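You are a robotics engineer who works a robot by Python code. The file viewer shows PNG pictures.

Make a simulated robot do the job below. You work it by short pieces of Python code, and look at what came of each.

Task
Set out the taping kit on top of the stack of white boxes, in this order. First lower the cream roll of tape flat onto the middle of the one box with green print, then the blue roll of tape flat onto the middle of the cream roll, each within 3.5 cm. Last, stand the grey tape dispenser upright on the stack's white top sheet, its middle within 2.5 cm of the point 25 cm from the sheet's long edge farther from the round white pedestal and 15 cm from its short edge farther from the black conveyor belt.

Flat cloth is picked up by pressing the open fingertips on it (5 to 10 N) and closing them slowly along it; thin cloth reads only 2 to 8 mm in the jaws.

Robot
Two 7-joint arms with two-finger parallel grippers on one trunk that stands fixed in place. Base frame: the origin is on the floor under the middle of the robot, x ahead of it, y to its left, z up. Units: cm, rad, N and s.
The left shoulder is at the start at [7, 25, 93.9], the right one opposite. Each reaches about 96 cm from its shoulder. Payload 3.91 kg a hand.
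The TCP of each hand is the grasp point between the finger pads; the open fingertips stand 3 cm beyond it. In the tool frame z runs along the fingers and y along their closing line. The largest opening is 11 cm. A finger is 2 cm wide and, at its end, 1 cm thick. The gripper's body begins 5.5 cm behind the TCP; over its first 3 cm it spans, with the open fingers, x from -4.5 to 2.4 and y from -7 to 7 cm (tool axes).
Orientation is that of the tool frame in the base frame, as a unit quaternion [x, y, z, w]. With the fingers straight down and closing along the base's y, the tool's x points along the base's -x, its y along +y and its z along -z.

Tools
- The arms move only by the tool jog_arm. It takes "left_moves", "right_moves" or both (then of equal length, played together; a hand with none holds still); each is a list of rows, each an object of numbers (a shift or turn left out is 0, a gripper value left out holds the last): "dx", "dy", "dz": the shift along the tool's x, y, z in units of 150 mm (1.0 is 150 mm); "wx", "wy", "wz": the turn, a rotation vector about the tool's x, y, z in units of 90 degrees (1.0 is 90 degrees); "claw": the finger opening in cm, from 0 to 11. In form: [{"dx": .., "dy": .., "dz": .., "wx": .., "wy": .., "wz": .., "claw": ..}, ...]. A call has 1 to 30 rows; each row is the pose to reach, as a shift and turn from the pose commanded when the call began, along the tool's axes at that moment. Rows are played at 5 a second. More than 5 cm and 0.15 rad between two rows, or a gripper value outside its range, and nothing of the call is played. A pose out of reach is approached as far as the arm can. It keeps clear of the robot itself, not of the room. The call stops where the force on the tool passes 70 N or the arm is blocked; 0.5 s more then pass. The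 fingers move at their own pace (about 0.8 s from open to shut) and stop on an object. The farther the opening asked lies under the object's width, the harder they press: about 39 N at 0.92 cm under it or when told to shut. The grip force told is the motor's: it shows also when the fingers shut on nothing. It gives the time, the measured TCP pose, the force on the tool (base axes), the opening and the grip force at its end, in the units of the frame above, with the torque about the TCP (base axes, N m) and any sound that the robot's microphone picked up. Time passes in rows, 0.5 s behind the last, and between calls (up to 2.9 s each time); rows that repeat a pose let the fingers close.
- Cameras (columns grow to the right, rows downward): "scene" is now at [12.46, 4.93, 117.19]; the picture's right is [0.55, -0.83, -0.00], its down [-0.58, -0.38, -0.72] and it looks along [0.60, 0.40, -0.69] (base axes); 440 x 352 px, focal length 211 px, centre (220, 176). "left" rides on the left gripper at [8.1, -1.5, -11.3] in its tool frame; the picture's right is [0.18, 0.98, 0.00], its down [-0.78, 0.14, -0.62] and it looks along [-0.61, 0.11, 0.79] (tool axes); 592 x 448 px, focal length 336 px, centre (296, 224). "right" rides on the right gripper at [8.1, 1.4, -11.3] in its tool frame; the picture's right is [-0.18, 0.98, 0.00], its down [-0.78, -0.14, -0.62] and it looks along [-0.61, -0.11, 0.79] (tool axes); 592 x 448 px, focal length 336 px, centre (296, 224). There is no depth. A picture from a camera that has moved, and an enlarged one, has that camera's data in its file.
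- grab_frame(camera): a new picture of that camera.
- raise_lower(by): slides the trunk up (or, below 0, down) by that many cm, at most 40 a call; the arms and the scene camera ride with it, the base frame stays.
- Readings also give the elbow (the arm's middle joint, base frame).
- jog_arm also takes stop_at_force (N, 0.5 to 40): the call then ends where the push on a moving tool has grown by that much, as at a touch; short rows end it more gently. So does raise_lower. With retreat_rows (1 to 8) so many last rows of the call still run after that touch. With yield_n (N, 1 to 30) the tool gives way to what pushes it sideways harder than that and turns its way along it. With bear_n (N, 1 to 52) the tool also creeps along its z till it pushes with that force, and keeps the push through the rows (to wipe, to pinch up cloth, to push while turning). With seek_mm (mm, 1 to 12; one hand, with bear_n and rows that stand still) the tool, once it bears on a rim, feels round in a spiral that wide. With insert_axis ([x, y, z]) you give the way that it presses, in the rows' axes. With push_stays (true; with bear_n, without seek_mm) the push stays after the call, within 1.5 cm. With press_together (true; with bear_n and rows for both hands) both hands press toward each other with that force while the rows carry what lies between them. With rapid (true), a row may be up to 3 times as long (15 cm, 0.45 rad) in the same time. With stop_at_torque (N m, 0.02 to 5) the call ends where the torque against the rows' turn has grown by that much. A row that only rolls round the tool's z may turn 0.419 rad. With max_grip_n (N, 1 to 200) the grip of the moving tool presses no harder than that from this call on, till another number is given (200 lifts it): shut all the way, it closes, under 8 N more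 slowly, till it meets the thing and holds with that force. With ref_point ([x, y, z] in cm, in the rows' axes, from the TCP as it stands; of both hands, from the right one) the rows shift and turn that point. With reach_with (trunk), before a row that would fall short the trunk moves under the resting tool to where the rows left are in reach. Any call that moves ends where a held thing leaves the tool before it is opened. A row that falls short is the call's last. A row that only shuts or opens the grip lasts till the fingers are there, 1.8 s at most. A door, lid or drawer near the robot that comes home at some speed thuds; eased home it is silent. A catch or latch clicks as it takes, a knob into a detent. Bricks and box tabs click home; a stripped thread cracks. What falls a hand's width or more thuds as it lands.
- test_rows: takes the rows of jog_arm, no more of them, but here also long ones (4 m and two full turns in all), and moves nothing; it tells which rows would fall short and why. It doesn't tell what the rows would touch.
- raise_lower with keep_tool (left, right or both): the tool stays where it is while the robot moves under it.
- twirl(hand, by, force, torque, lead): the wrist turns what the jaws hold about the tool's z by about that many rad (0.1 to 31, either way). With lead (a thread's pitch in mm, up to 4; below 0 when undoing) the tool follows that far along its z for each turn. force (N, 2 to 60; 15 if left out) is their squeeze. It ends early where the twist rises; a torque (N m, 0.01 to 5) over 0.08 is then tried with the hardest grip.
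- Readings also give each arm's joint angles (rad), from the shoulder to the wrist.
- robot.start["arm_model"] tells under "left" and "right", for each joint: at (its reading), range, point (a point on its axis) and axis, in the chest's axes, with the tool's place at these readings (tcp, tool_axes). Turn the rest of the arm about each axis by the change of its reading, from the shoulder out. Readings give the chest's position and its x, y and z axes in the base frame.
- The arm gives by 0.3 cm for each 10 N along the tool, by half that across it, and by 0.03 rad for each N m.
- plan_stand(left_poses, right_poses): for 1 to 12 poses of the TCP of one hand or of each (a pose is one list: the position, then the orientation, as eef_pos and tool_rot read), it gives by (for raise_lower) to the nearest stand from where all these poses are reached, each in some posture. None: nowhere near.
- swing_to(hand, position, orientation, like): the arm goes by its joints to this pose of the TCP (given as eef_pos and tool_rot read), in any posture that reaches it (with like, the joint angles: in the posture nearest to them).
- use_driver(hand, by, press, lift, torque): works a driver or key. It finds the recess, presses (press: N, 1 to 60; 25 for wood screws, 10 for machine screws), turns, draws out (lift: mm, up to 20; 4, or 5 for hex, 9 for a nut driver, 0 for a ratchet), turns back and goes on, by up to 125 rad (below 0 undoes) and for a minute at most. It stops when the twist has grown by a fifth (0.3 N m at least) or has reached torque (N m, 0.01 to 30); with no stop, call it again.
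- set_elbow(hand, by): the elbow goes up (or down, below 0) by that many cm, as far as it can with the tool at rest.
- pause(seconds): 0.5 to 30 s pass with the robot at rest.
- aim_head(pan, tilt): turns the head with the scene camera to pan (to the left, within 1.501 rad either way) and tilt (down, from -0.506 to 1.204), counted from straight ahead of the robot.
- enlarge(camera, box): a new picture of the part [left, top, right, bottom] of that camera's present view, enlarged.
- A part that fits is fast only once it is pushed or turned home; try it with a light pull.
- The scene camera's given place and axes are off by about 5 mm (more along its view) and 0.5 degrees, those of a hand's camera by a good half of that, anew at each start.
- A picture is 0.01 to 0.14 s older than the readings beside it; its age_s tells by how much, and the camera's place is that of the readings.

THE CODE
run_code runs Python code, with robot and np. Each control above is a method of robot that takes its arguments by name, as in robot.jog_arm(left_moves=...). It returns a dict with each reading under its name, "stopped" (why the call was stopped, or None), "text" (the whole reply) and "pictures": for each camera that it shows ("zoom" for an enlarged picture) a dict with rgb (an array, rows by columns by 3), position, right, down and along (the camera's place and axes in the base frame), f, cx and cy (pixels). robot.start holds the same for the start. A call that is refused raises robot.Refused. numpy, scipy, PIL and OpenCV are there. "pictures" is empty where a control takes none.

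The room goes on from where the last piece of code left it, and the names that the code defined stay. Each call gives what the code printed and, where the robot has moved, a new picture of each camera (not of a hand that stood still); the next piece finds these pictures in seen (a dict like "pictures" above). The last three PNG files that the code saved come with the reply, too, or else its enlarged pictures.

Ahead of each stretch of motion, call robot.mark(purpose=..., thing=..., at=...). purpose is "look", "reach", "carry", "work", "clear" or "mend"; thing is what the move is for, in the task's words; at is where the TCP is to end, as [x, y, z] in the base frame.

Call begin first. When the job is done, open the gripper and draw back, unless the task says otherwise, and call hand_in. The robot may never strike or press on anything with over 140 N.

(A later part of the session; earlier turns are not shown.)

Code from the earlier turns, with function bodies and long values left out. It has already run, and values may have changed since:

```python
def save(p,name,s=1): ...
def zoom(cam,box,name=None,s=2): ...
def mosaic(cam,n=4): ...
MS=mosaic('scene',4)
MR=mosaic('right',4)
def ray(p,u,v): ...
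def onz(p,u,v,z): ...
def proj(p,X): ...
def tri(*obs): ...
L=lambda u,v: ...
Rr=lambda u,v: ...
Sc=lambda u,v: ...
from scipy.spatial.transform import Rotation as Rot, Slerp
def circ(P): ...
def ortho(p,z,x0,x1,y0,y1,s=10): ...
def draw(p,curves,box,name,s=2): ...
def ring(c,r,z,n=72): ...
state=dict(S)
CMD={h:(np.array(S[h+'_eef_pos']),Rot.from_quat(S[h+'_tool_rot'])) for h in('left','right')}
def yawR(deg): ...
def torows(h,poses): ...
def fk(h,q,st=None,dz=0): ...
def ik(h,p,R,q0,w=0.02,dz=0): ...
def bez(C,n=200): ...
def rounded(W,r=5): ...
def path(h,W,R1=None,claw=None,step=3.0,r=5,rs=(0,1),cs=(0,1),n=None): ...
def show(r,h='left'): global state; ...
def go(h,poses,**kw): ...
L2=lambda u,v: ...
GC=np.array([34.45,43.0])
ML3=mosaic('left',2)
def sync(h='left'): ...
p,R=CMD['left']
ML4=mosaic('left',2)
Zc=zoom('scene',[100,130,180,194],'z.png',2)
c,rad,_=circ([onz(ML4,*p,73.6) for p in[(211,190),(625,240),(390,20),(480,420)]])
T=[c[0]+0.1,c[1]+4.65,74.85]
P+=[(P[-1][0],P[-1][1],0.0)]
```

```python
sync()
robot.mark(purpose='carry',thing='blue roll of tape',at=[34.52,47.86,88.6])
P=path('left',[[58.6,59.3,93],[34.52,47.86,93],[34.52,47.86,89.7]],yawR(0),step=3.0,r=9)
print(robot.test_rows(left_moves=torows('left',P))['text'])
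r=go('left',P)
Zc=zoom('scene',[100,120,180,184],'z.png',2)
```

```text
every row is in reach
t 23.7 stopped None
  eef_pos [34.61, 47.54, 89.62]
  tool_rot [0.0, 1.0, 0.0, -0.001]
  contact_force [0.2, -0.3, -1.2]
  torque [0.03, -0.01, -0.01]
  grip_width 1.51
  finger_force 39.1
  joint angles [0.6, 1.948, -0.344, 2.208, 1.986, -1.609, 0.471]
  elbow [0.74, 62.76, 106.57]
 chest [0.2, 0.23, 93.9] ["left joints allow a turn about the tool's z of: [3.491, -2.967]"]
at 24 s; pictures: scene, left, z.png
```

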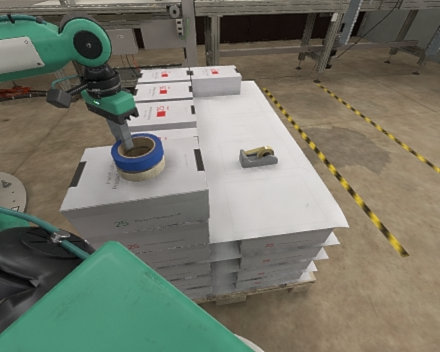

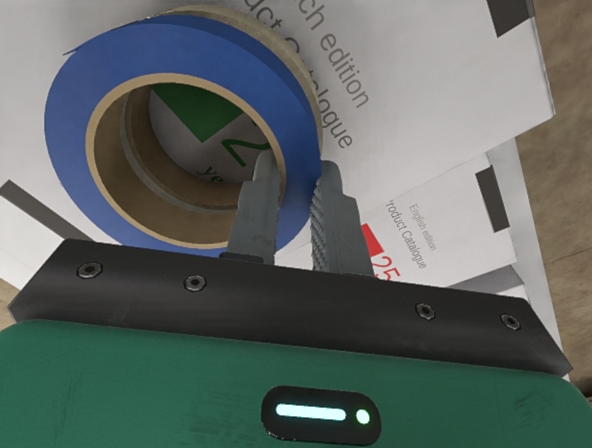

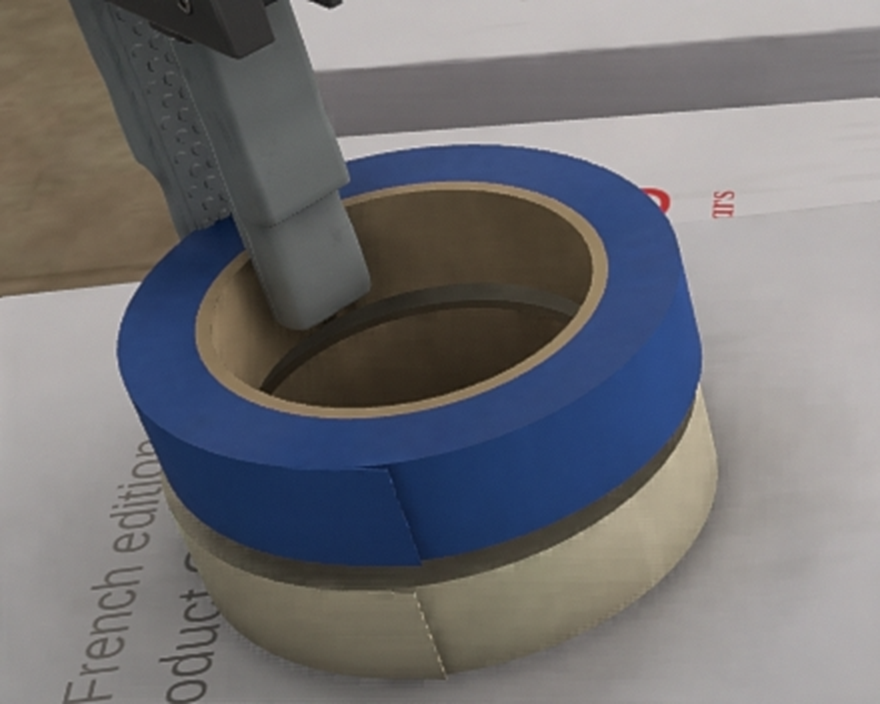

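```python
sync()
p=CMD['left'][0]
P=[(np.array([34.55,47.7,p[2]-d]),yawR(0),None) for d in(0.35,0.65,0.85,1.05,1.25,1.45,1.65,1.85,2.05)]
r=go('left',P,stop_at_force=3.5)
```

```text
t 25.1 stopped stopped in row 5 (left hand): the force on the tool changed by as much as was asked; the commanded pose now lies on the row's line, as far along as the tool got
  eef_pos [34.57, 47.77, 88.92]
  tool_rot [0.001, 1.0, 0.0, 0.0]
  contact_force [-0.2, 0.6, 1.4]
  torque [0.03, -0.02, 0.0]
  grip_width 1.51
  finger_force 39.2
  joint angles [0.611, 1.951, -0.38, 2.211, 1.972, -1.588, 0.459]
  elbow [0.28, 62.35, 106.5]
 chest [0.19, 0.22, 93.9] ["left joints allow a turn about the tool's z of: [3.491, -2.967]", "stopped in row 5 (left hand): the force on the tool changed by as much as was asked; the commanded pose now lies on the row's line, as far along as the tool got"]
at 25 s; pictures: scene, left
```

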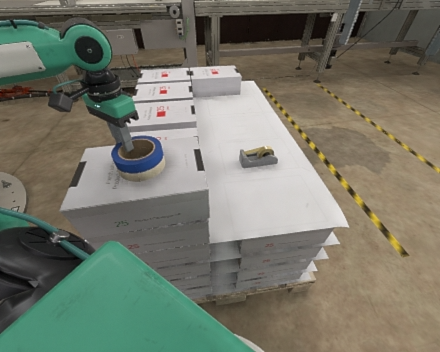

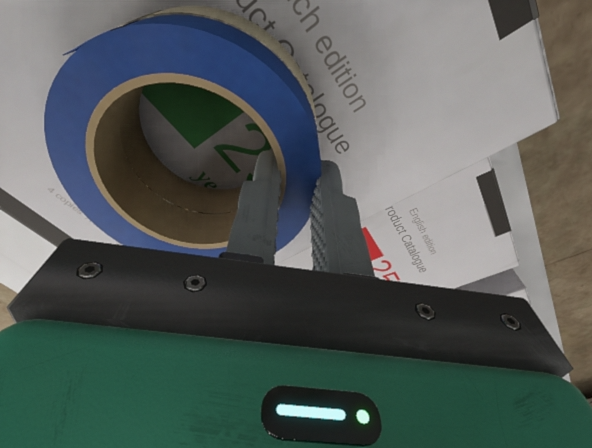

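```python
d1=lambda u,v:(MS,4*(230+u/1100*60),4*(135+v/880*48))
d2=lambda u,v:(MR,4*(385+u/1184*135),4*(106+(v-448)/1184*135))
a1=tri(d1(267,362),d2(868,288));a2=tri(d1(241,308),d2(929,346));b1=tri(d1(650,262),d2(530,681));b2=tri(d1(625,208),d2(595,731))
print(a1,a2,b1,b2,sep='\n')
ax=(b1[0]+b2[0]-a1[0]-a2[0])[:2];print(np.degrees(np.arctan2(ax[1],ax[0])))
for z in(60.2,):
    e=np.array([onz(*d2(*p),z) for p in[(712,128),(180,700)]]);print(e,np.degrees(np.arctan2(*(e[1]-e[0])[1::-1])),np.linalg.norm(e[1]-e[0]))
    e=np.array([onz(*d1(*p),z) for p in[(245,613),(860,531)]]);print(e,np.degrees(np.arctan2(*(e[1]-e[0])[1::-1])),np.linalg.norm(e[1]-e[0]))
def clear(P):
    pts=np.vstack([np.linspace(P[1],P[3],30),np.linspace(P[3],P[5],30)])
    dr=np.hypot(np.maximum(np.linalg.norm(pts[:,:2]-[34.6,43.1],axis=1)-5.7,0),np.maximum(pts[:,2]-87.6,0)).min()
    l=(pts[:,:2]-GC)@np.array([[.707,.707],[-.707,.707]]).T
    db=np.sqrt(np.maximum(abs(l[:,0])-10.8,0)**2+np.maximum(abs(l[:,1])-15.3,0)**2+np.maximum(pts[:,2]-83,0)**2).min()
    return round(dr,1),round(db,1)
for dz in(8,12,16):
  print('dz',dz)
  for q0 in([1.9,0.1,-1.3,0.8,1.3,-1.5,0.3],[1.9,0.1,-1.6,0.8,1.5,-1.5,0.3],[2,0.3,-2.2,0.8,2.2,-1.5,0.3]):
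    for p in([77.5,29,64],[61,20,64]):
        q,e=ik('left',np.array(p),yawR(-45),np.array(q0),dz=dz);Pq=fk('left',q,dz=dz)[0];print(p,q,round(e,2),Pq[3],clear(Pq))
```

```text
(array([72.07, 33.22, 66.41]), array([0.31, 0.31]))
(array([73.33, 34.51, 66.48]), array([0.26, 0.26]))
(array([78.08, 27.34, 67.72]), array([0.31, 0.31]))
(array([79.2 , 28.52, 68.02]), array([0.35, 0.35]))
-44.97608182567226
[[70.72 33.03 60.2 ]
 [80.92 22.97 60.2 ]] -44.61346343317941 14.325042705378788
[[71.04 32.36 60.2 ]
 [81.2  22.09 60.2 ]] -45.321059275254136 14.4518864444782
dz 8
[77.5, 29, 64] [ 1.27  0.41 -1.45  0.74  1.38 -1.37 -0.45] 0.0 [42.74 39.1  90.89] (np.float64(4.4), np.float64(6.1))
[61, 20, 64] [ 1.28  0.66 -1.64  1.56  1.34 -1.33  0.16] 0.0 [38.43 47.83 92.43] (np.float64(3.8), np.float64(5.0))
[77.5, 29, 64] [ 1.34  0.41 -1.67  0.74  1.57 -1.29 -0.44] 0.0 [43.38 39.13 93.3 ] (np.float64(6.7), np.float64(7.8))
[61, 20, 64] [ 1.43  0.63 -1.86  1.56  1.45 -1.2   0.18] 0.0 [39.83 47.2  96.59] (np.float64(7.4), np.float64(7.3))
[77.5, 29, 64] [ 1.52  0.35 -2.21  0.74  2.06 -1.11 -0.49] 0.0 [44.96 37.09 98.77] (np.float64(12.1), np.float64(12.1))
[61, 20, 64] [ 1.72  0.49 -2.33  1.56  1.75 -0.89  0.17] 0.0 [ 42.7   42.51 106.06] (np.float64(15.1), np.float64(12.3))
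dz 12
[77.5, 29, 64] [ 1.22  0.36 -1.44  0.64  1.36 -1.31 -0.5 ] 0.0 [42.76 37.22 92.92] (np.float64(6.8), np.float64(7.8))
[61, 20, 64] [ 1.23  0.63 -1.66  1.5   1.3  -1.27  0.14] 0.0 [38.4  46.99 94.54] (np.float64(5.4), np.float64(6.2))
[77.5, 29, 64] [ 1.28  0.36 -1.66  0.64  1.56 -1.24 -0.49] 0.0 [43.43 37.27 94.98] (np.float64(8.8), np.float64(9.3))
[61, 20, 64] [ 1.37  0.61 -1.87  1.5   1.42 -1.15  0.17] 0.0 [40.02 46.3  98.53] (np.float64(8.8), np.float64(8.3))
[77.5, 29, 64] [ 1.44  0.3  -2.21  0.64  2.07 -1.08 -0.53] 0.0 [45.04 35.5  99.64] (np.float64(13.7), np.float64(13.0))
[61, 20, 64] [ 1.65  0.46 -2.35  1.5   1.73 -0.84  0.17] 0.0 [ 43.39  41.47 107.53] (np.float64(16.4), np.float64(13.1))
dz 16
[77.5, 29, 64] [ 1.17  0.29 -1.41  0.49  1.35 -1.25 -0.58] 0.0 [42.86 34.39 94.99] (np.float64(9.7), np.float64(9.8))
[61, 20, 64] [ 1.17  0.6  -1.68  1.44  1.27 -1.21  0.12] 0.0 [38.32 45.97 96.57] (np.float64(6.9), np.float64(7.3))
[77.5, 29, 64] [ 1.22  0.29 -1.64  0.49  1.56 -1.2  -0.57] 0.0 [43.43 34.47 96.5 ] (np.float64(11.1), np.float64(10.9))
[61, 20, 64] [ 1.31  0.58 -1.89  1.44  1.39 -1.09  0.15] 0.0 [ 40.14  45.22 100.36] (np.float64(10.2), np.float64(9.3))
[77.5, 29, 64] [ 1.34  0.24 -2.2   0.49  2.1  -1.07 -0.61] 0.0 [44.83 33.16 99.98] (np.float64(15.0), np.float64(13.7))
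[61, 20, 64] [ 1.58  0.43 -2.37  1.44  1.72 -0.79  0.16] 0.0 [ 43.91  40.31 108.85] (np.float64(17.5), np.float64(13.8))
at 25 s; pictures: none, as the robot has not moved
```

```python
qs=np.array(state['left_joint angles']);dz=10
for end in([77.5,29,82],[77.5,29,76]):
    qe,e=ik('left',np.array(end),yawR(-45),np.array([1.8,0.3,-2.3,0.8,2.2,-1.3,-0.4]),dz=dz);print(qe,e)
    for s in np.linspace(0,1,9):
        Pq,Rq=fk('left',qs+(qe-qs)*s,dz=dz);print(s,Pq[-1],Pq[3],Rq.apply([0,0,1]),clear(Pq))
q=qe;pp=np.array(end,float)
for p in([77.5,29,64],[77.5,29,68],[61,20,68],[61,20,64],[61,20,80]):
    for s in np.linspace(0,1,8)[1:]: q,e=ik('left',pp+(np.array(p)-pp)*s,yawR(-45),q,dz=dz)
    pp=np.array(p,float);Pq=fk('left',q,dz=dz)[0];print(p,q,Pq[3],clear(Pq))
```

```text
[ 1.82  0.39 -2.31  0.92  2.17 -1.24 -0.45] 6.920162374305024e-06
0.0 [34.3  47.7  99.11] [  0.29  62.46 116.59] [ 0.  0. -1.] (np.float64(30.4), np.float64(28.9))
0.125 [38.96 48.36 94.16] [  3.76  64.56 109.57] [ 0.   -0.25 -0.97] (np.float64(25.2), np.float64(25.9))
0.25 [44.32 46.77 88.66] [  9.18  65.02 103.82] [-0.03 -0.44 -0.9 ] (np.float64(19.7), np.float64(21.8))
0.375 [49.91 43.13 83.4 ] [15.93 63.85 99.96] [-0.08 -0.55 -0.83] (np.float64(14.9), np.float64(16.6))
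0.5 [55.23 38.33 78.98] [23.28 61.15 98.35] [-0.15 -0.57 -0.81] (np.float64(11.7), np.float64(13.5))
0.625 [60.2  33.69 75.84] [30.4  57.1  99.06] [-0.2  -0.52 -0.83] (np.float64(10.8), np.float64(12.5))
0.75 [65.24 30.39 74.56] [ 36.53  51.9  101.89] [-0.21 -0.4  -0.89] (np.float64(13.0), np.float64(13.4))
0.875 [70.97 28.99 76.14] [ 41.06  45.8  106.39] [-0.15 -0.22 -0.96] (np.float64(17.9), np.float64(17.9))
1.0 [77.5 29.  82. ] [ 43.56  39.05 111.94] [-0.  0. -1.] (np.float64(21.9), np.float64(25.1))
[ 1.73  0.38 -2.32  0.89  2.16 -1.17 -0.46] 6.777931142295107e-06
0.0 [34.3  47.7  99.11] [  0.29  62.46 116.59] [ 0.  0. -1.] (np.float64(30.4), np.float64(28.9))
0.125 [39.11 48.4  93.76] [  3.88  64.58 109.55] [ 0.   -0.26 -0.97] (np.float64(24.9), np.float64(25.9))
0.25 [44.5  46.85 87.68] [  9.29  65.01 103.66] [-0.03 -0.45 -0.9 ] (np.float64(19.1), np.float64(21.2))
0.375 [49.97 43.21 81.68] [15.99 63.79 99.53] [-0.08 -0.55 -0.83] (np.float64(14.0), np.float64(15.4))
0.5 [55.08 38.39 76.39] [23.26 61.02 97.49] [-0.15 -0.58 -0.8 ] (np.float64(10.5), np.float64(11.6))
0.625 [59.8  33.73 72.34] [30.38 56.86 97.63] [-0.2  -0.53 -0.82] (np.float64(9.0), np.float64(10.0))
0.75 [64.68 30.46 70.15] [36.63 51.55 99.81] [-0.21 -0.41 -0.89] (np.float64(10.6), np.float64(10.1))
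0.875 [70.48 29.08 70.88] [ 41.42  45.34 103.63] [-0.15 -0.23 -0.96] (np.float64(15.1), np.float64(14.1))
1.0 [77.5 29.  76. ] [ 44.35  38.47 108.56] [-0.  0. -1.] (np.float64(19.8), np.float64(21.2))
[77.5, 29, 64] [ 1.51  0.31 -2.31  0.7   2.16 -1.06 -0.53] [ 45.31  35.7  100.08] (np.float64(13.8), np.float64(13.2))
[77.5, 29, 68] [ 1.59  0.34 -2.32  0.78  2.16 -1.09 -0.5 ] [ 45.14  36.92 103.21] (np.float64(16.1), np.float64(15.9))
[61, 20, 68] [ 1.85  0.4  -2.51  1.59  1.93 -0.78  0.12] [ 43.11  39.65 112.82] (np.float64(20.2), np.float64(16.6))
[61, 20, 64] [ 1.78  0.38 -2.52  1.53  1.9  -0.73  0.12] [ 44.03  38.73 110.09] (np.float64(18.5), np.float64(14.4))
[61, 20, 80] [ 2.06  0.47 -2.45  1.67  2.03 -0.95  0.07] [ 39.57  42.01 119.71] (np.float64(25.9), np.float64(24.3))
at 25 s; pictures: none, as the robot has not moved
```

```python
def handclear(Pq,Rq):
    loc=np.array([[0,y,3] for y in(-4,4)]+[[x,y,-5.5] for x in(-4.5,2.4) for y in(-7,7)]+[[10,-1.5,-9]])
    pts=Pq[-1]+Rq.apply(loc)
    dr=np.hypot(np.maximum(np.linalg.norm(pts[:,:2]-[34.6,43.1],axis=1)-5.7,0),np.maximum(pts[:,2]-87.6,0)).min()
    l=(pts[:,:2]-GC)@np.array([[.707,.707],[-.707,.707]]).T
    db=np.sqrt(np.maximum(abs(l[:,0])-10.8,0)**2+np.maximum(abs(l[:,1])-15.3,0)**2+np.maximum(pts[:,2]-83,0)**2).min()
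    return min(dr,db)
dz=12
for end,yaw in(([55,40,100],-20),([62,36,96],-30),([66,34,92],-35),([70,32,90],-40),([60,38,104],-25),([72,32,96],-40)):
  for q0 in([1.7,0.8,-1.5,1.5,1.6,-1.6,0],[2.0,0.7,-1.9,1.5,1.8,-1.4,0],[2.2,0.5,-2.3,1.5,2.1,-1.1,0]):
    qe,e=ik('left',np.array(end),yawR(yaw),np.array(q0),dz=dz)
    tr=[fk('left',qs+(qe-qs)*s,dz=dz) for s in np.linspace(0,1,21)]
    zmin=min(t[0][-1][2] for t in tr);hc=min(handclear(*t) for t in tr)
    q=qe;pp=np.array(end,float);y0=yaw;res=[]
    for p in([77.5,29,78],[77.5,29,64],[61,20,64]):
        for s in np.linspace(0,1,5)[1:]: q,e=ik('left',pp+(np.array(p)-pp)*s,yawR(y0+(-45-y0)*s),q,dz=dz)
        y0=-45;pp=np.array(p,float);Pq=fk('left',q,dz=dz)[0];res.append(float(min(clear(Pq))))
    print(end,qe,'zmin %.1f sink %.1f handclear %.1f'%(zmin,min(end[2],101)-zmin,hc),res,q[2].round(2))
```

```text
[55, 40, 100] [ 1.78  1.13 -1.49  1.77  1.71 -1.81  0.31] zmin 96.2 sink 3.8 handclear 7.0 [14.4, 8.4, 6.1] -1.7
[55, 40, 100] [ 2.14  1.1  -1.96  1.77  1.84 -1.64  0.27] zmin 94.8 sink 5.2 handclear 5.6 [18.4, 11.2, 10.4] -2.08
[55, 40, 100] [ 2.54  0.93 -2.55  1.77  2.06 -1.37  0.16] zmin 92.7 sink 7.3 handclear 2.8 [21.7, 13.5, 14.8] -2.53
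[62, 36, 96] [ 1.7   0.95 -1.53  1.59  1.65 -1.72  0.12] zmin 93.0 sink 3.0 handclear 6.2 [14.4, 8.4, 6.1] -1.7
[62, 36, 96] [ 2.01  0.91 -1.98  1.59  1.84 -1.52  0.09] zmin 91.6 sink 4.4 handclear 4.9 [18.6, 11.3, 10.6] -2.1
[62, 36, 96] [ 2.31  0.76 -2.46  1.59  2.1  -1.28 -0.02] zmin 89.6 sink 6.4 handclear 2.3 [21.7, 13.5, 14.8] -2.54
[66, 34, 92] [ 1.64  0.85 -1.55  1.46  1.61 -1.65  0.01] zmin 89.9 sink 2.1 handclear 5.5 [14.4, 8.4, 6.1] -1.7
[66, 34, 92] [ 1.92  0.81 -1.98  1.46  1.82 -1.45 -0.02] zmin 88.4 sink 3.6 handclear 3.4 [18.6, 11.3, 10.6] -2.1
[66, 34, 92] [ 2.17  0.68 -2.42  1.46  2.1  -1.22 -0.12] zmin 86.4 sink 5.6 handclear 0.3 [21.7, 13.5, 14.8] -2.53
[70, 32, 90] [ 1.61  0.74 -1.56  1.31  1.59 -1.62 -0.12] zmin 87.8 sink 2.2 handclear 4.4 [14.4, 8.4, 6.0] -1.7
[70, 32, 90] [ 1.85  0.7  -1.96  1.31  1.83 -1.43 -0.15] zmin 86.2 sink 3.8 handclear 3.7 [18.6, 11.3, 10.6] -2.1
[70, 32, 90] [ 2.05  0.59 -2.37  1.31  2.12 -1.23 -0.24] zmin 84.0 sink 6.0 handclear 0.0 [21.7, 13.5, 14.8] -2.53
[60, 38, 104] [ 1.82  0.98 -1.49  1.57  1.72 -1.86  0.19] zmin 97.0 sink 4.0 handclear 8.1 [14.4, 8.4, 6.1] -1.7
[60, 38, 104] [ 2.14  0.95 -1.94  1.57  1.89 -1.67  0.14] zmin 95.4 sink 5.6 handclear 6.7 [18.5, 11.3, 10.5] -2.09
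[60, 38, 104] [ 2.45  0.8  -2.46  1.57  2.14 -1.43  0.03] zmin 93.3 sink 7.7 handclear 3.9 [21.7, 13.5, 14.8] -2.53
[72, 32, 96] [ 1.69  0.67 -1.54  1.19  1.62 -1.71 -0.18] zmin 90.9 sink 5.1 handclear 7.1 [14.3, 8.3, 6.0] -1.7
[72, 32, 96] [ 1.9   0.65 -1.93  1.19  1.87 -1.53 -0.21] zmin 89.0 sink 7.0 handclear 5.5 [18.5, 11.2, 10.5] -2.09
[72, 32, 96] [ 2.09  0.55 -2.33  1.19  2.16 -1.35 -0.3 ] zmin 86.6 sink 9.4 handclear 1.0 [21.7, 13.5, 14.7] -2.53
at 25 s; pictures: none, as the robot has not moved
```

```python
q1,e=ik('left',np.array([36,47.8,96]),yawR(0),qs)
for end,yaw in(([62,36,96],-30),([68,33,92],-40),([72,32,88],-45)):
  for q0 in([2.0,0.7,-2.05,1.5,1.9,-1.3,0],[2.2,0.5,-2.3,1.5,2.1,-1.1,0]):
    qe,e=ik('left',np.array(end),yawR(yaw),np.array(q0),dz=12)
    tr=[fk('left',q1+(qe-q1)*s,dz=12) for s in np.linspace(0,1,21)]
    zmin=min(t[0][-1][2] for t in tr);hc=min(handclear(*t) for t in tr)
    print(end,qe,'zmin %.1f sink %.1f handclear %.1f'%(zmin,end[2]-zmin,hc))
p,R=CMD['left']
robot.mark(purpose='clear',thing='blue roll of tape',at=[36,47.8,108])
P=[(p,R,5.0)]+path('left',[[34.6,47.8,92.5],[36,47.8,96]],yawR(0),step=2.5,r=2)
r=go('left',P)
r=robot.raise_lower(by=12);show(r);sync()
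Zc=zoom('scene',[100,140,200,220],'z.png',2)
```

```text
[62, 36, 96] [ 2.1   0.89 -2.12  1.59  1.9  -1.46  0.07] zmin 92.1 sink 3.9 handclear 5.5
[62, 36, 96] [ 2.31  0.76 -2.46  1.59  2.1  -1.28 -0.02] zmin 90.7 sink 5.3 handclear 3.7
[68, 33, 92] [ 1.97  0.73 -2.09  1.39  1.91 -1.39 -0.15] zmin 88.1 sink 3.9 handclear 4.3
[68, 33, 92] [ 2.12  0.64 -2.38  1.39  2.11 -1.24 -0.22] zmin 86.6 sink 5.4 handclear 1.6
[72, 32, 88] [ 1.86  0.63 -2.07  1.22  1.91 -1.35 -0.3 ] zmin 84.0 sink 4.0 handclear 3.9
[72, 32, 88] [ 1.98  0.56 -2.35  1.22  2.12 -1.22 -0.36] zmin 82.4 sink 5.6 handclear 2.5
t 26.9 stopped None
  eef_pos [36.15, 47.96, 95.95]
  tool_rot [-0.004, 1.0, 0.001, 0.002]
  contact_force [-0.4, 0.3, 0.7]
  torque [0.01, -0.01, 0.01]
  grip_width 5.01
  finger_force 0.1
  joint angles [0.447, 1.955, -0.061, 2.084, 2.073, -1.733, 0.464]
  elbow [2.32, 62.23, 108.31]
 chest [0.2, 0.22, 93.9] ["left joints allow a turn about the tool's z of: [3.491, -2.967]"]
t 28.9 stopped None
  eef_pos [36.13, 47.89, 107.94]
  tool_rot [-0.004, 1.0, 0.001, 0.002]
  contact_force [-0.5, -0.1, -0.3]
  torque [0.0, 0.01, -0.01]
  grip_width 5.01
  finger_force 0.0
  joint angles [0.454, 1.953, -0.068, 2.087, 2.072, -1.733, 0.464]
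  elbow [2.54, 62.19, 120.2]
 chest [0.35, 0.2, 105.79] []
at 29 s; pictures: scene, right, left, z.png
```

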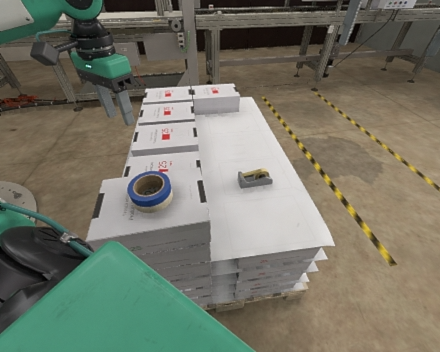

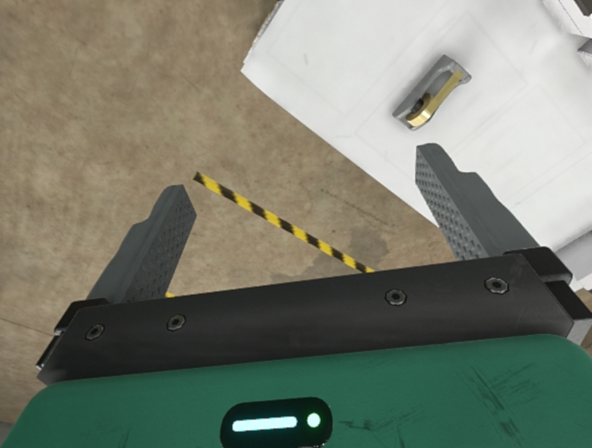

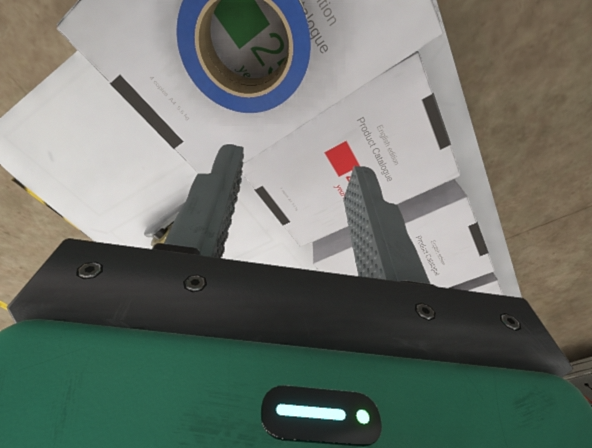

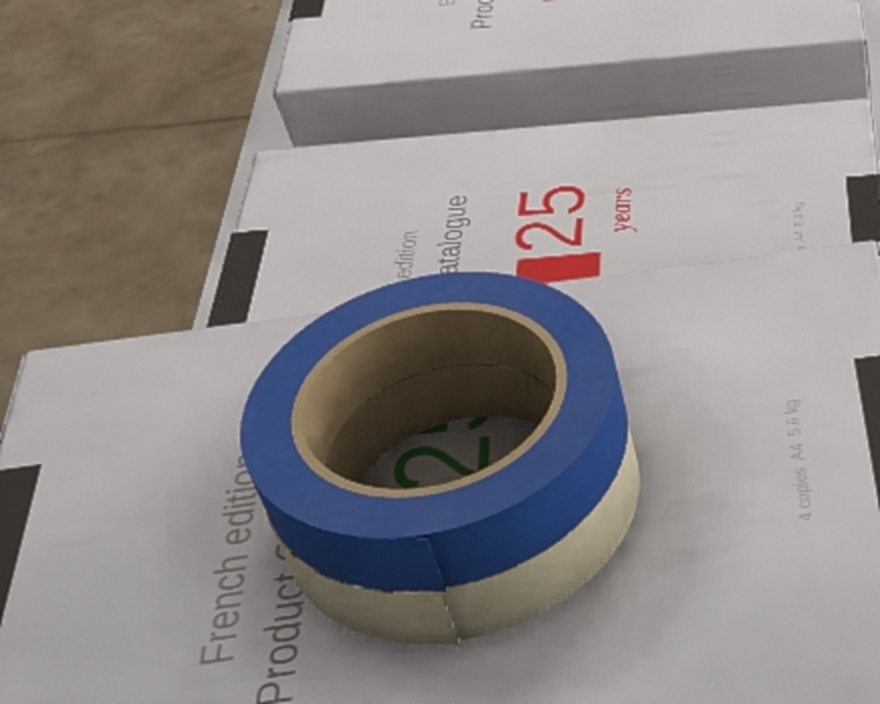

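```python
MS5=mosaic('scene',4);MR5=mosaic('right',2);ML5=mosaic('left',2)
save(MR5,'MR5.png');save(ML5,'ML5.png');save(MS5,'MS5.png')
q1=np.array(state['left_joint angles'])
for end,yaw in(([62,42,98],-30),([66,42,96],-40),([68,44,94],-45),([62,40,101],-45),([70,40,94],-45),([56,44,102],-30)):
  for q0 in([2.0,0.7,-1.95,1.5,1.9,-1.3,0],[2.1,0.6,-2.15,1.5,2.0,-1.2,0]):
    qe,e=ik('left',np.array(end),yawR(yaw),np.array(q0))
    tr=[fk('left',q1+(qe-q1)*s) for s in np.linspace(0,1,21)]
    zmin=min(t[0][-1][2] for t in tr);hc=min(handclear(*t) for t in tr)
    q=qe;pp=np.array(end,float);y0=yaw;res=[]
    for p in([77.5,29,78],[77.5,29,64],[61,20,64]):
        for s in np.linspace(0,1,5)[1:]: q,e=ik('left',pp+(np.array(p)-pp)*s,yawR(y0+(-45-y0)*s),q)
        y0=-45;pp=np.array(p,float);Pq=fk('left',q)[0];res.append(float(min(clear(Pq))))
    print(end,qe,'zmin %.1f sink %.1f handclear %.1f'%(zmin,end[2]-zmin,hc),res)
```

```text
scene 842.7 880.0 704.0 352 440
scene 842.7 440.0 352.0 352 440
right 671.3 592.0 448.0 448 592
right 671.3 0.0 0.0 448 592
left 671.3 592.0 448.0 448 592
left 671.3 0.0 0.0 448 592
[62, 42, 98] [ 2.1   0.97 -2.06  1.52  1.86 -1.55 -0.05] zmin 94.0 sink 4.0 handclear 8.6 [19.1, 11.6, 11.2]
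[62, 42, 98] [ 2.24  0.92 -2.28  1.52  1.97 -1.45 -0.09] zmin 93.0 sink 5.0 handclear 6.8 [20.5, 12.7, 13.2]
[66, 42, 96] [ 2.02  0.89 -2.05  1.38  1.87 -1.51 -0.29] zmin 91.7 sink 4.3 handclear 7.7 [19.1, 11.7, 11.3]
[66, 42, 96] [ 2.14  0.84 -2.25  1.38  1.98 -1.42 -0.32] zmin 90.7 sink 5.3 handclear 6.3 [20.6, 12.7, 13.3]
[68, 44, 94] [ 1.97  0.87 -2.05  1.28  1.86 -1.49 -0.45] zmin 89.6 sink 4.4 handclear 6.3 [19.2, 11.7, 11.4]
[68, 44, 94] [ 2.07  0.82 -2.24  1.28  1.98 -1.41 -0.48] zmin 88.5 sink 5.5 handclear 5.5 [20.6, 12.8, 13.3]
[62, 40, 101] [ 2.12  0.94 -2.02  1.52  1.88 -1.6  -0.28] zmin 95.8 sink 5.2 handclear 9.9 [19.1, 11.6, 11.2]
[62, 40, 101] [ 2.26  0.89 -2.23  1.52  1.98 -1.51 -0.31] zmin 94.9 sink 6.1 handclear 8.3 [20.5, 12.7, 13.2]
[70, 40, 94] [ 1.94  0.78 -2.03  1.24  1.88 -1.48 -0.41] zmin 89.2 sink 4.8 handclear 6.5 [19.2, 11.7, 11.4]
[70, 40, 94] [ 2.04  0.74 -2.22  1.24  2.   -1.4  -0.44] zmin 88.2 sink 5.8 handclear 6.1 [20.6, 12.7, 13.3]
[56, 44, 102] [ 2.21  1.12 -2.02  1.67  1.85 -1.68 -0.02] zmin 97.6 sink 4.4 handclear 9.9 [18.8, 11.5, 10.9]
[56, 44, 102] [ 2.38  1.07 -2.27  1.67  1.93 -1.58 -0.05] zmin 96.8 sink 5.2 handclear 8.9 [20.3, 12.6, 12.9]
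at 29 s; pictures: MR5.png, ML5.png, MS5.png
```

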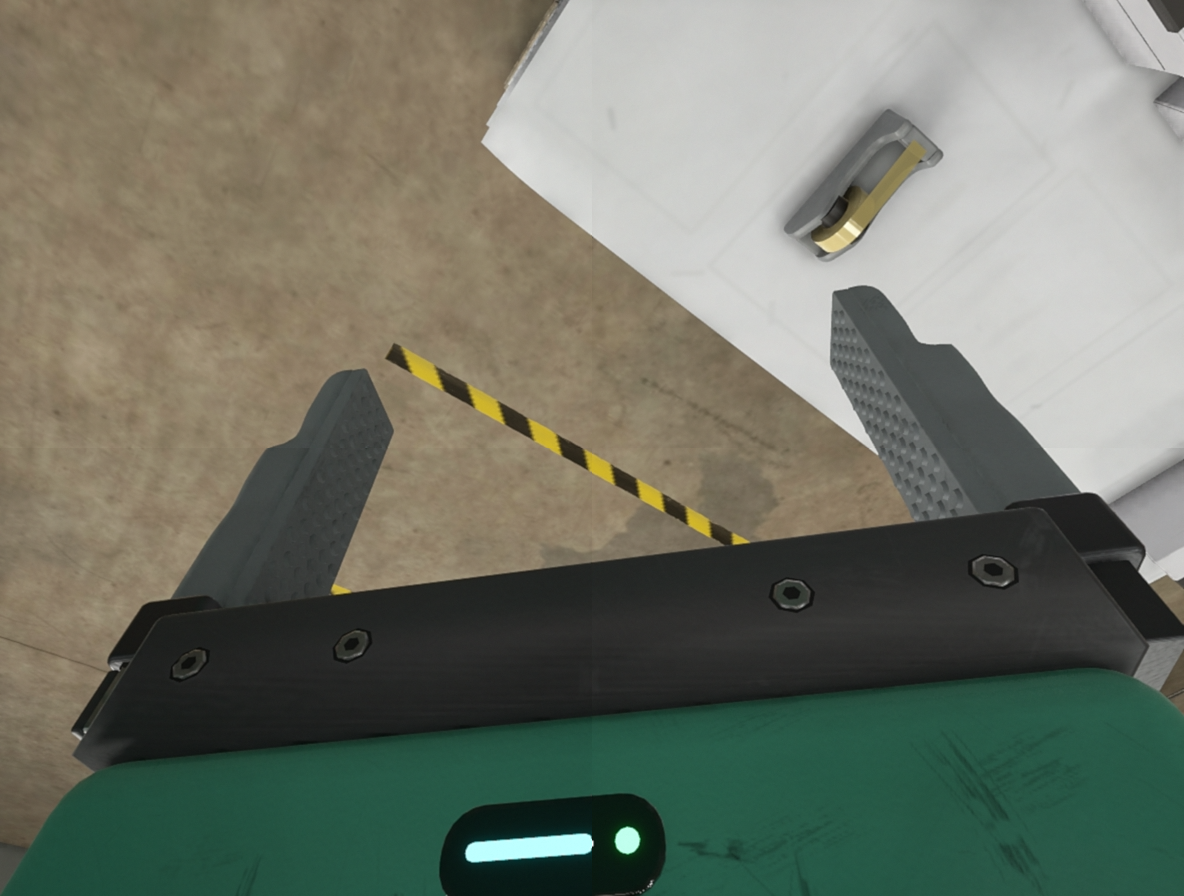

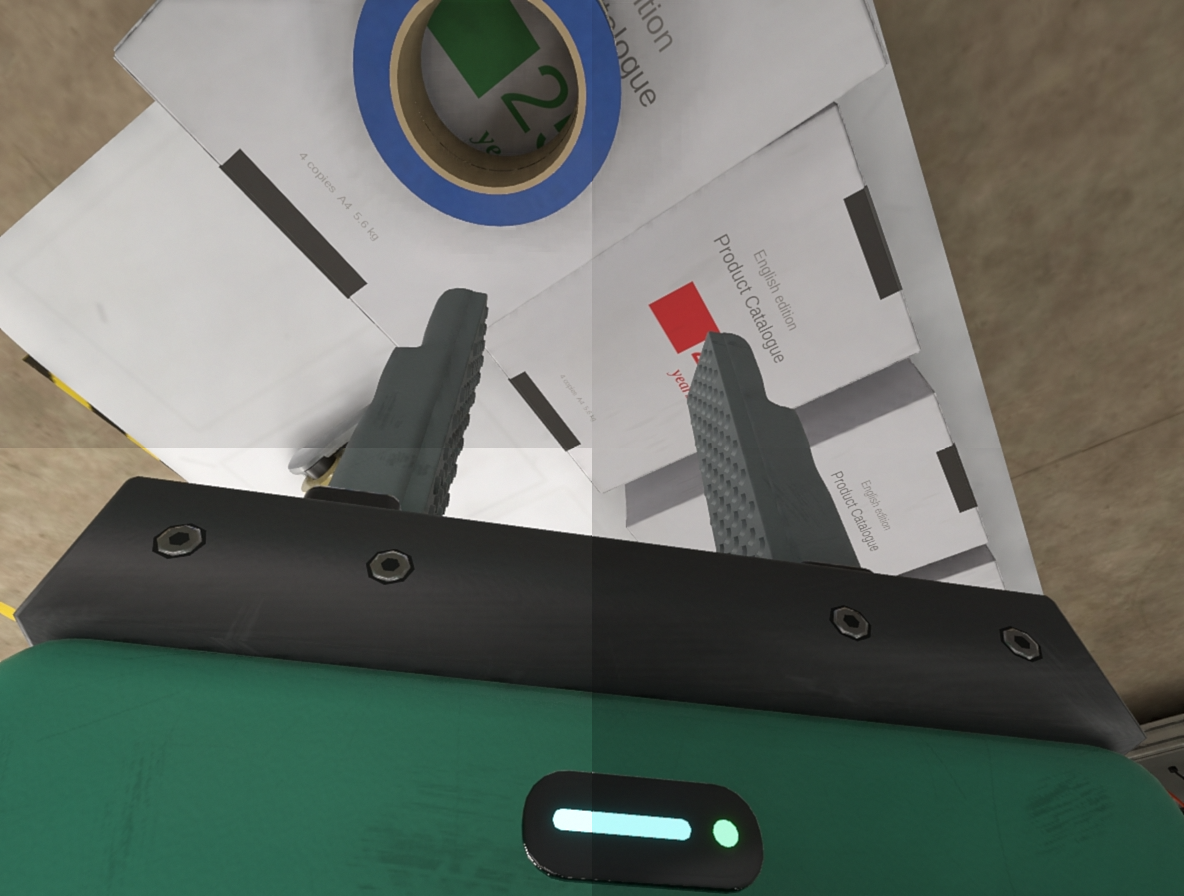

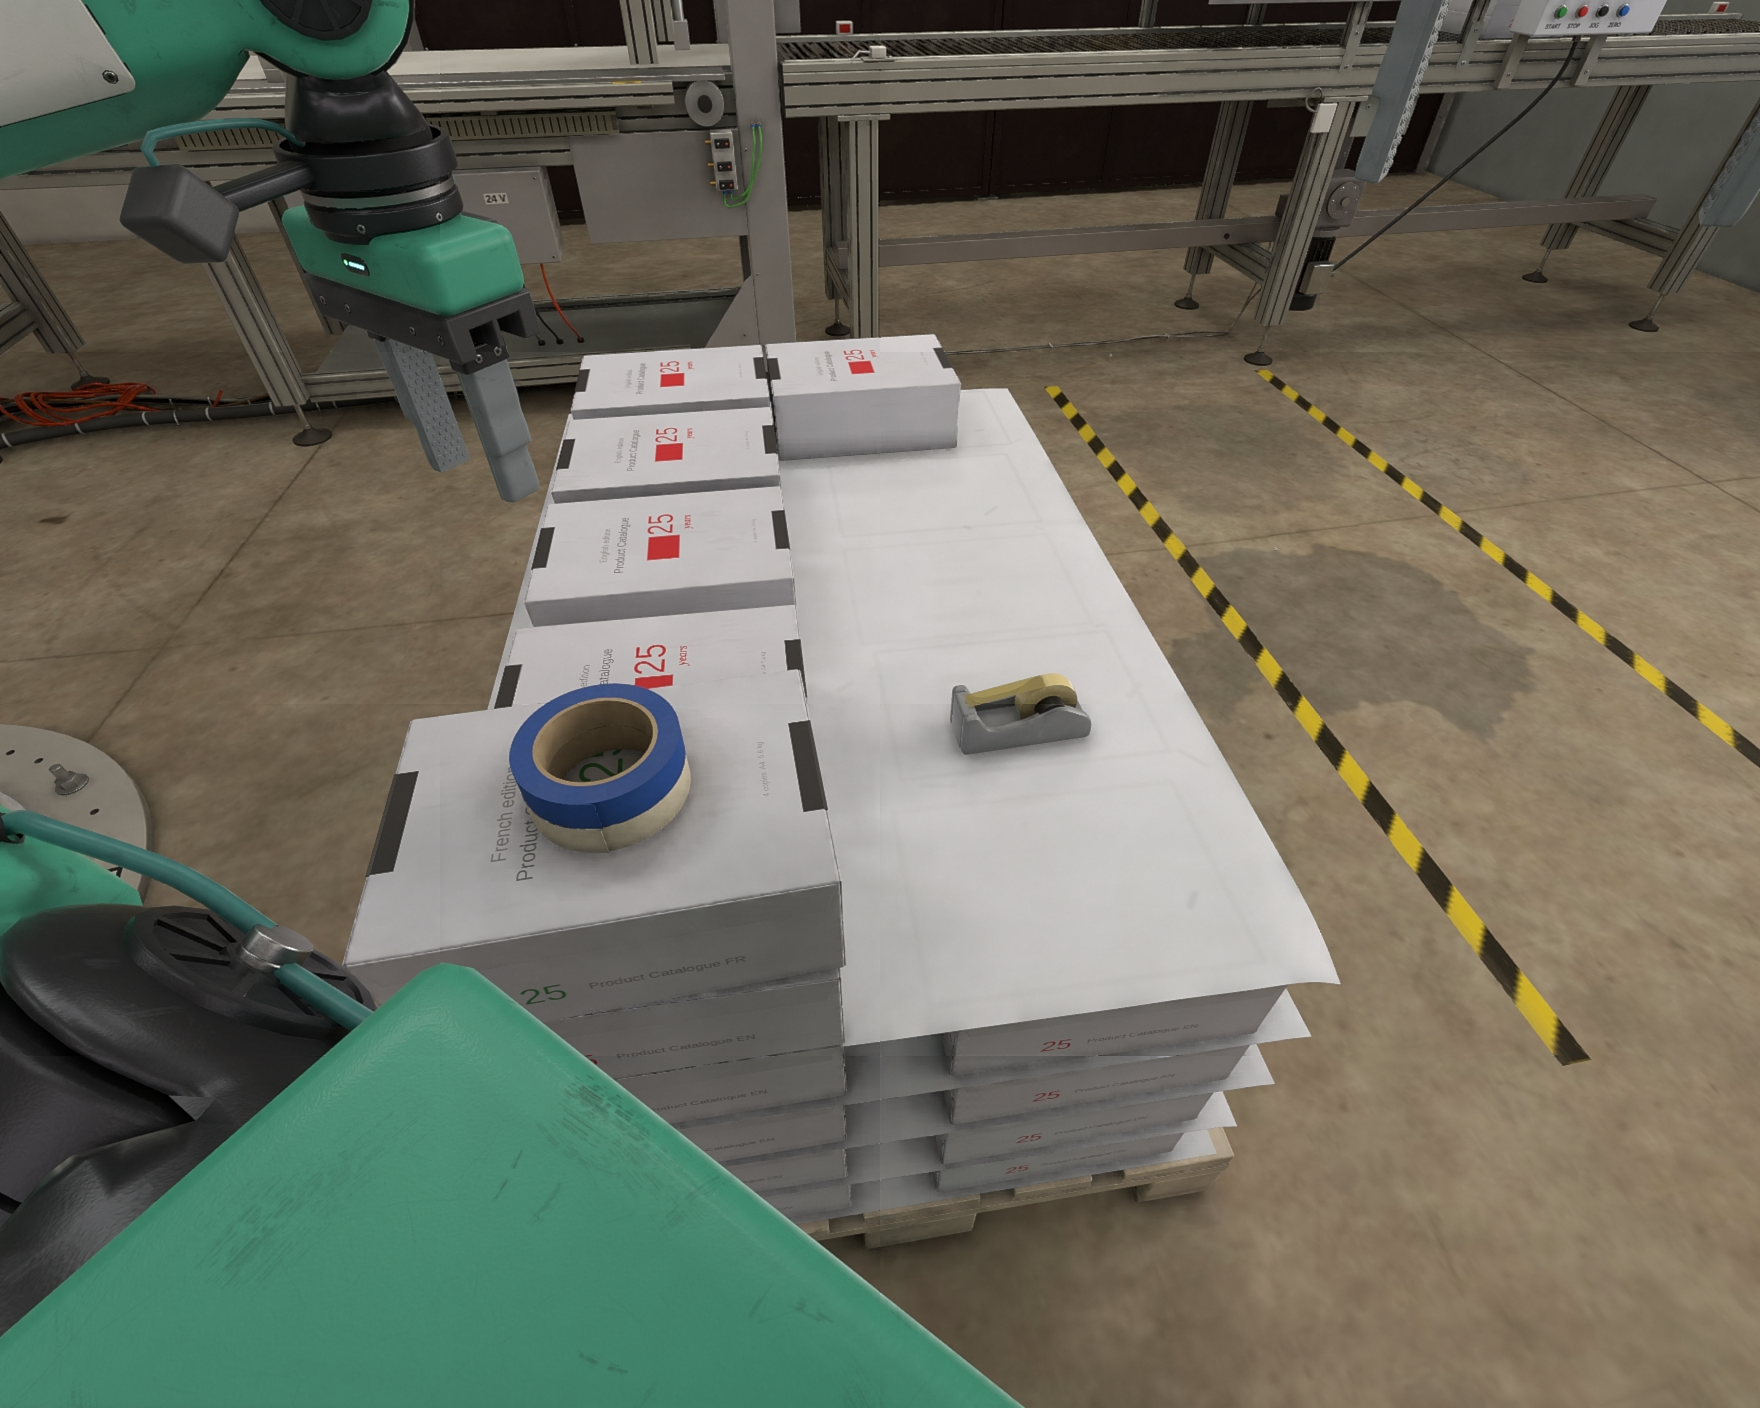

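```python
robot.mark(purpose='reach',thing='grey tape dispenser',at=[77.5,29.1,64.2])
qe,e=ik('left',np.array([62,42,98.]),yawR(-30),np.array([2.16,0.95,-2.15,1.52,1.9,-1.51,-0.07]));print(qe)
try:
    r=robot.swing_to(hand='left',position=[62,42,98],orientation=[float(x) for x in yawR(-30).as_quat()],like=[float(x) for x in qe]);show(r)
    CMD['left']=(np.array(r['left_eef_pos']),Rot.from_quat(r['left_tool_rot']))
    ML6=mosaic('left',2);save(ML6,'ML6.png')
except robot.Refused as ex: print(ex)
```

```text
[ 2.16  0.95 -2.15  1.52  1.9  -1.51 -0.06]
t 33.2 stopped None
  eef_pos [62.16, 42.04, 98.09]
  tool_rot [0.259, 0.966, -0.002, 0.0]
  contact_force [0.0, -0.1, 0.3]
  torque [-0.01, 0.01, -0.02]
  grip_width 5.01
  finger_force 0.0
  joint angles [2.121, 0.979, -2.073, 1.536, 1.868, -1.546, -0.049]
  elbow [27.92, 57.33, 117.41]
 chest [0.41, 0.09, 105.89] []
left 671.3 592.0 448.0 448 592
left 671.3 0.0 0.0 448 592
at 33 s; pictures: scene, left, ML6.png
```

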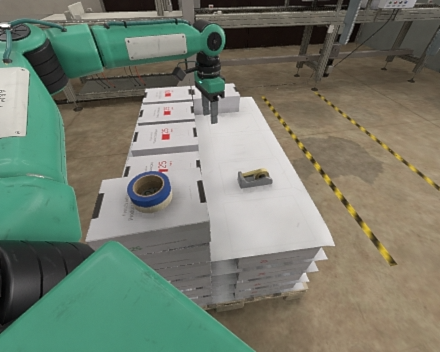

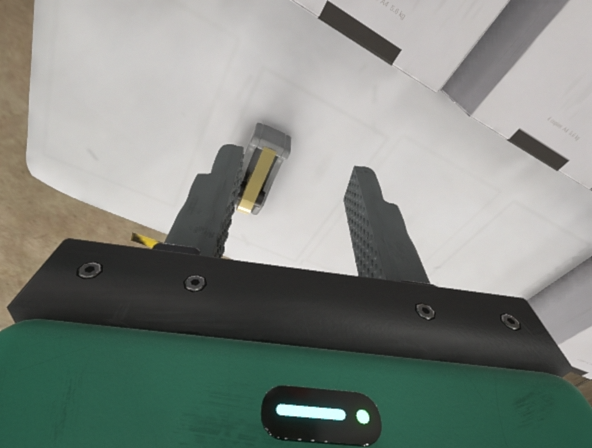

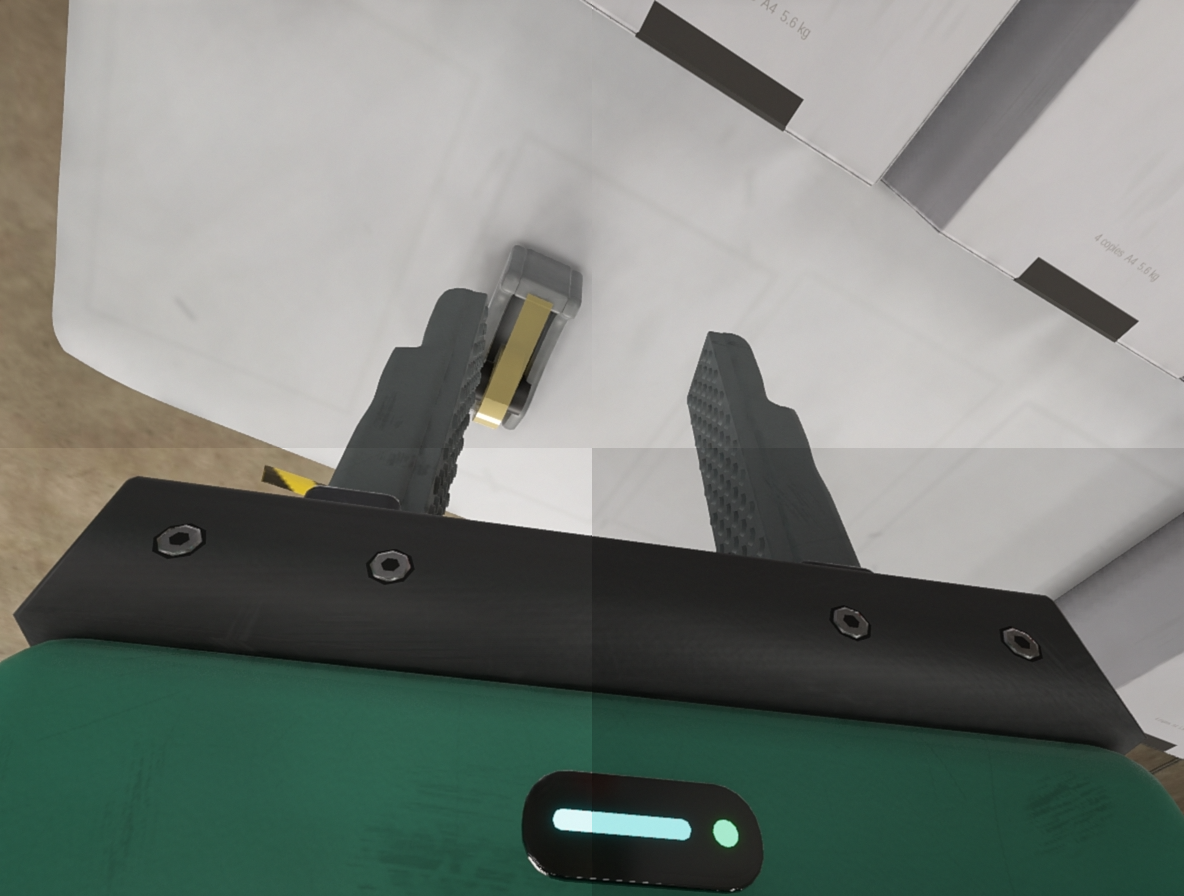

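```python
P=path('left',[[77.5,29.1,82],[77.5,29.1,74]],yawR(-45),claw=(5,9),step=3.2,r=6,rs=(0,0.85),cs=(0,0.7))
print(robot.test_rows(left_moves=torows('left',P+[([77.5,29.1,64],yawR(-45),9),([77.5,29.1,68],yawR(-45),9),([61,20,68],yawR(-45),9),([61,20,64],yawR(-45),9)]))['text'])
r=go('left',P);sync()
print(clear(fk('left',r['left_joint angles'])[0]))
ML7=mosaic('left',2);save(ML7,'ML7.png')
```

```text
every row is in reach
t 36.4 stopped None
  eef_pos [77.41, 29.16, 73.83]
  tool_rot [0.381, 0.924, 0.003, -0.001]
  contact_force [-0.1, 0.7, -0.4]
  torque [-0.02, -0.05, 0.01]
  grip_width 8.92
  finger_force 0.1
  joint angles [1.578, 0.443, -2.037, 0.892, 1.869, -1.218, -0.386]
  elbow [43.96, 40.42, 105.42]
 chest [0.55, 0.04, 105.91] ["left joints allow a turn about the tool's z of: [2.618, -3.491]"]
(np.float64(17.8), np.float64(18.4))
left 671.3 592.0 448.0 448 592
left 671.3 0.0 0.0 448 592
at 36 s; pictures: scene, left, ML7.png
```

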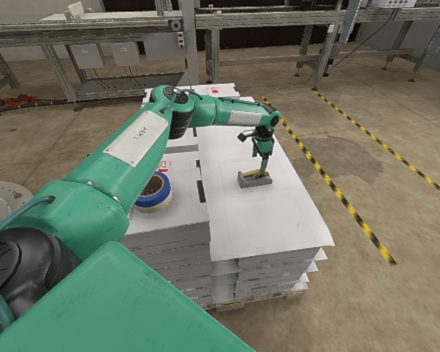

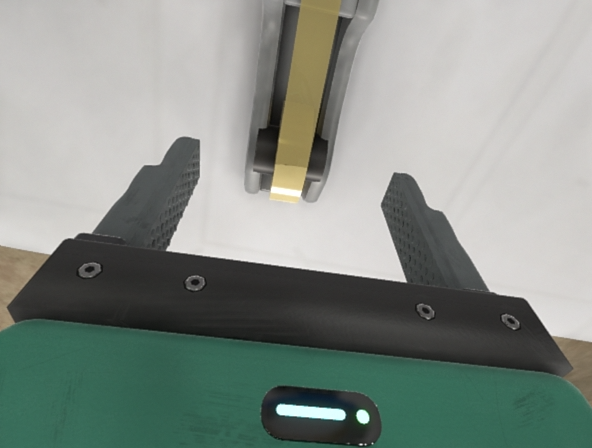

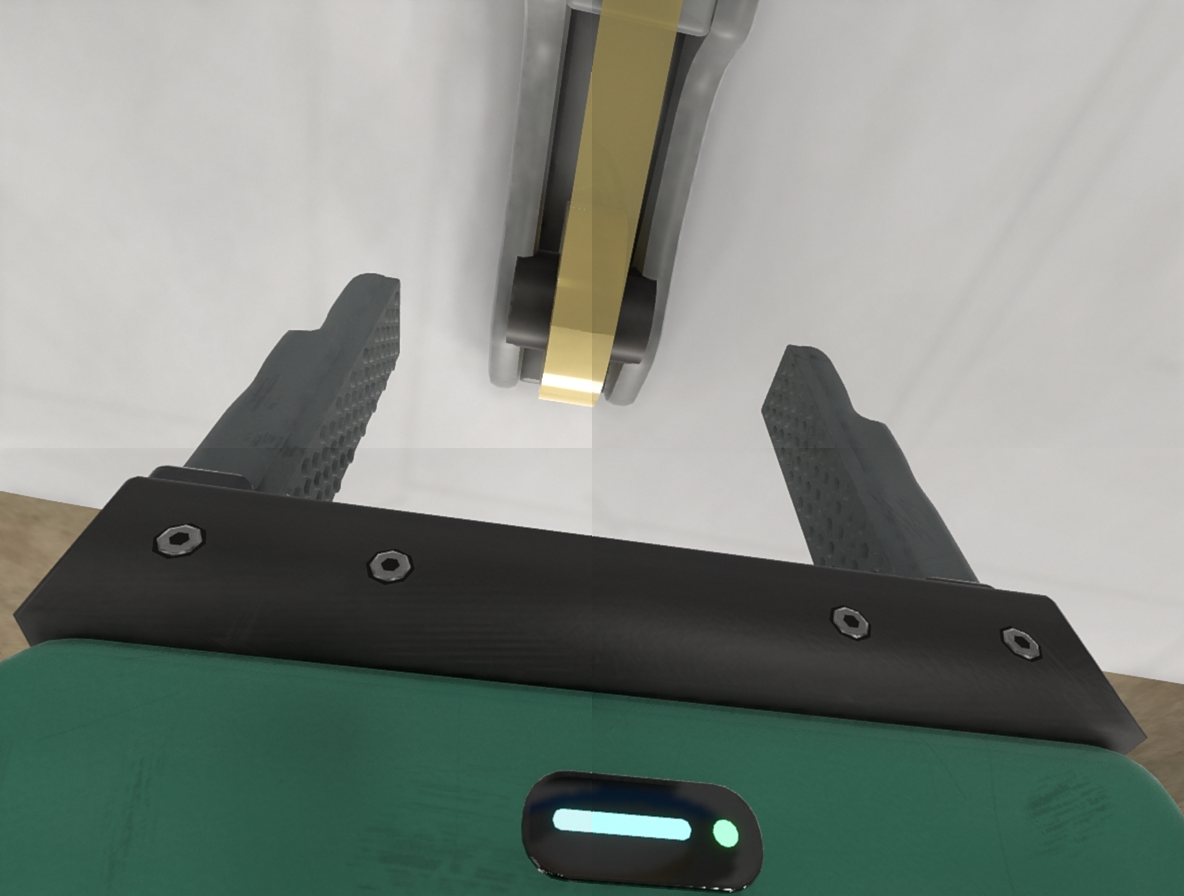

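```python
p=np.array(r['left_eef_pos']);R=Rot.from_quat(r['left_tool_rot'])
t1=tri(d1(650,262),d2(530,681),(ML7,551,325));t2=tri(d1(625,208),d2(595,731),(ML7,615,335));print(t1,t2)
for uv,z in(((551,325),67.9),((615,335),67.9),((602,0),66.5),((684,0),66.5),((503,388),63.8),((620,405),63.8)): print(uv,R.inv().apply(onz(ML7,*uv,z)-p))
print('tape end',tri(d1(267,362),d2(868,288),(ML6,528,293)),tri(d1(241,308),d2(929,346),(ML6,554,303)))
print('smudge',tri(Sc(1229,821),Rr(1146,277),L(84,505),(MS5,1193,899),(MR5,612,119),(ML5,99,312),(ML6,184,308)))
Z0=60.2
U=np.array([np.cos(np.radians(41.7)),np.sin(np.radians(41.7))]);N=np.array([-U[1],U[0]])
def un(P):P=np.atleast_2d(P)[:,:2];return np.c_[P@U,P@N]
for nm,obs in dict(S_short=[Sc(842,973),Sc(1000,953),Sc(1200,927),(MS5,846,1045),(MS5,1200,997)],R_short=[Rr(1068,0),Rr(950,188),(MR5,569,0)],L_short=[L(0,224),L(161,65),(ML5,0,237),(ML5,155,101),(ML6,69,0),(ML6,59,200)],
   S_long=[Sc(1200,593),Sc(1300,739),(MS5,1200,718)],R_long=[Rr(1000,444),Rr(1106,523),Rr(1535,837),(MR5,592,237),(MR5,868,448)],L_long=[(ML5,186,482),(ML5,0,331),(ML6,333,469),(ML6,200,418),(ML7,0,491),(ML7,100,510),(ML7,1184,684)]).items():
    print(nm,un([onz(*o,Z0) for o in obs]).T)
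```

```text
(array([77.99, 27.45, 67.57]), array([0.42, 0.29, 0.36])) (array([79.32, 28.77, 67.62]), array([0.51, 0.28, 0.4 ]))
(551, 325) [-1.07 -0.91  5.92]
(615, 335) [-1.06  0.95  5.93]
(602, 0) [ 6.69 -0.91  7.35]
(684, 0) [7.04 0.97 7.36]
(503, 388) [-6.15 -2.2   9.99]
(620, 405) [-6.13  2.31 10.02]
tape end (array([72.15, 33.45, 66.06]), array([0.44, 0.26, 0.32])) (array([73.49, 34.82, 66.  ]), array([0.44, 0.19, 0.34]))
smudge (array([66.47,  5.36, 60.08]), array([0.38, 0.5 , 0.3 , 0.39, 0.54, 0.31, 0.37]))
S_short [[ 43.67  43.61  43.58  43.75  43.59]
 [ -6.25 -18.12 -33.82  -6.23 -37.13]]
R_short [[ 44.26  44.33  44.25]
 [-33.58 -42.43 -34.92]]
L_short [[ 43.75  43.75  43.69  43.68  43.85  43.83]
 [-30.85 -19.66 -41.01 -19.59 -21.29 -35.05]]
S_long [[ 84.38  61.23  76.32]
 [-51.57 -51.36 -51.38]]
R_long [[ 52.8   59.62  93.73  59.63 108.51]
 [-50.61 -50.64 -50.5  -51.1  -50.92]]
L_long [[ 71.67  49.13  68.06  55.9   52.41  56.91 122.5 ]
 [-51.08 -50.29 -50.76 -50.56 -50.05 -50.28 -50.56]]
at 36 s; pictures: none, as the robot has not moved
```

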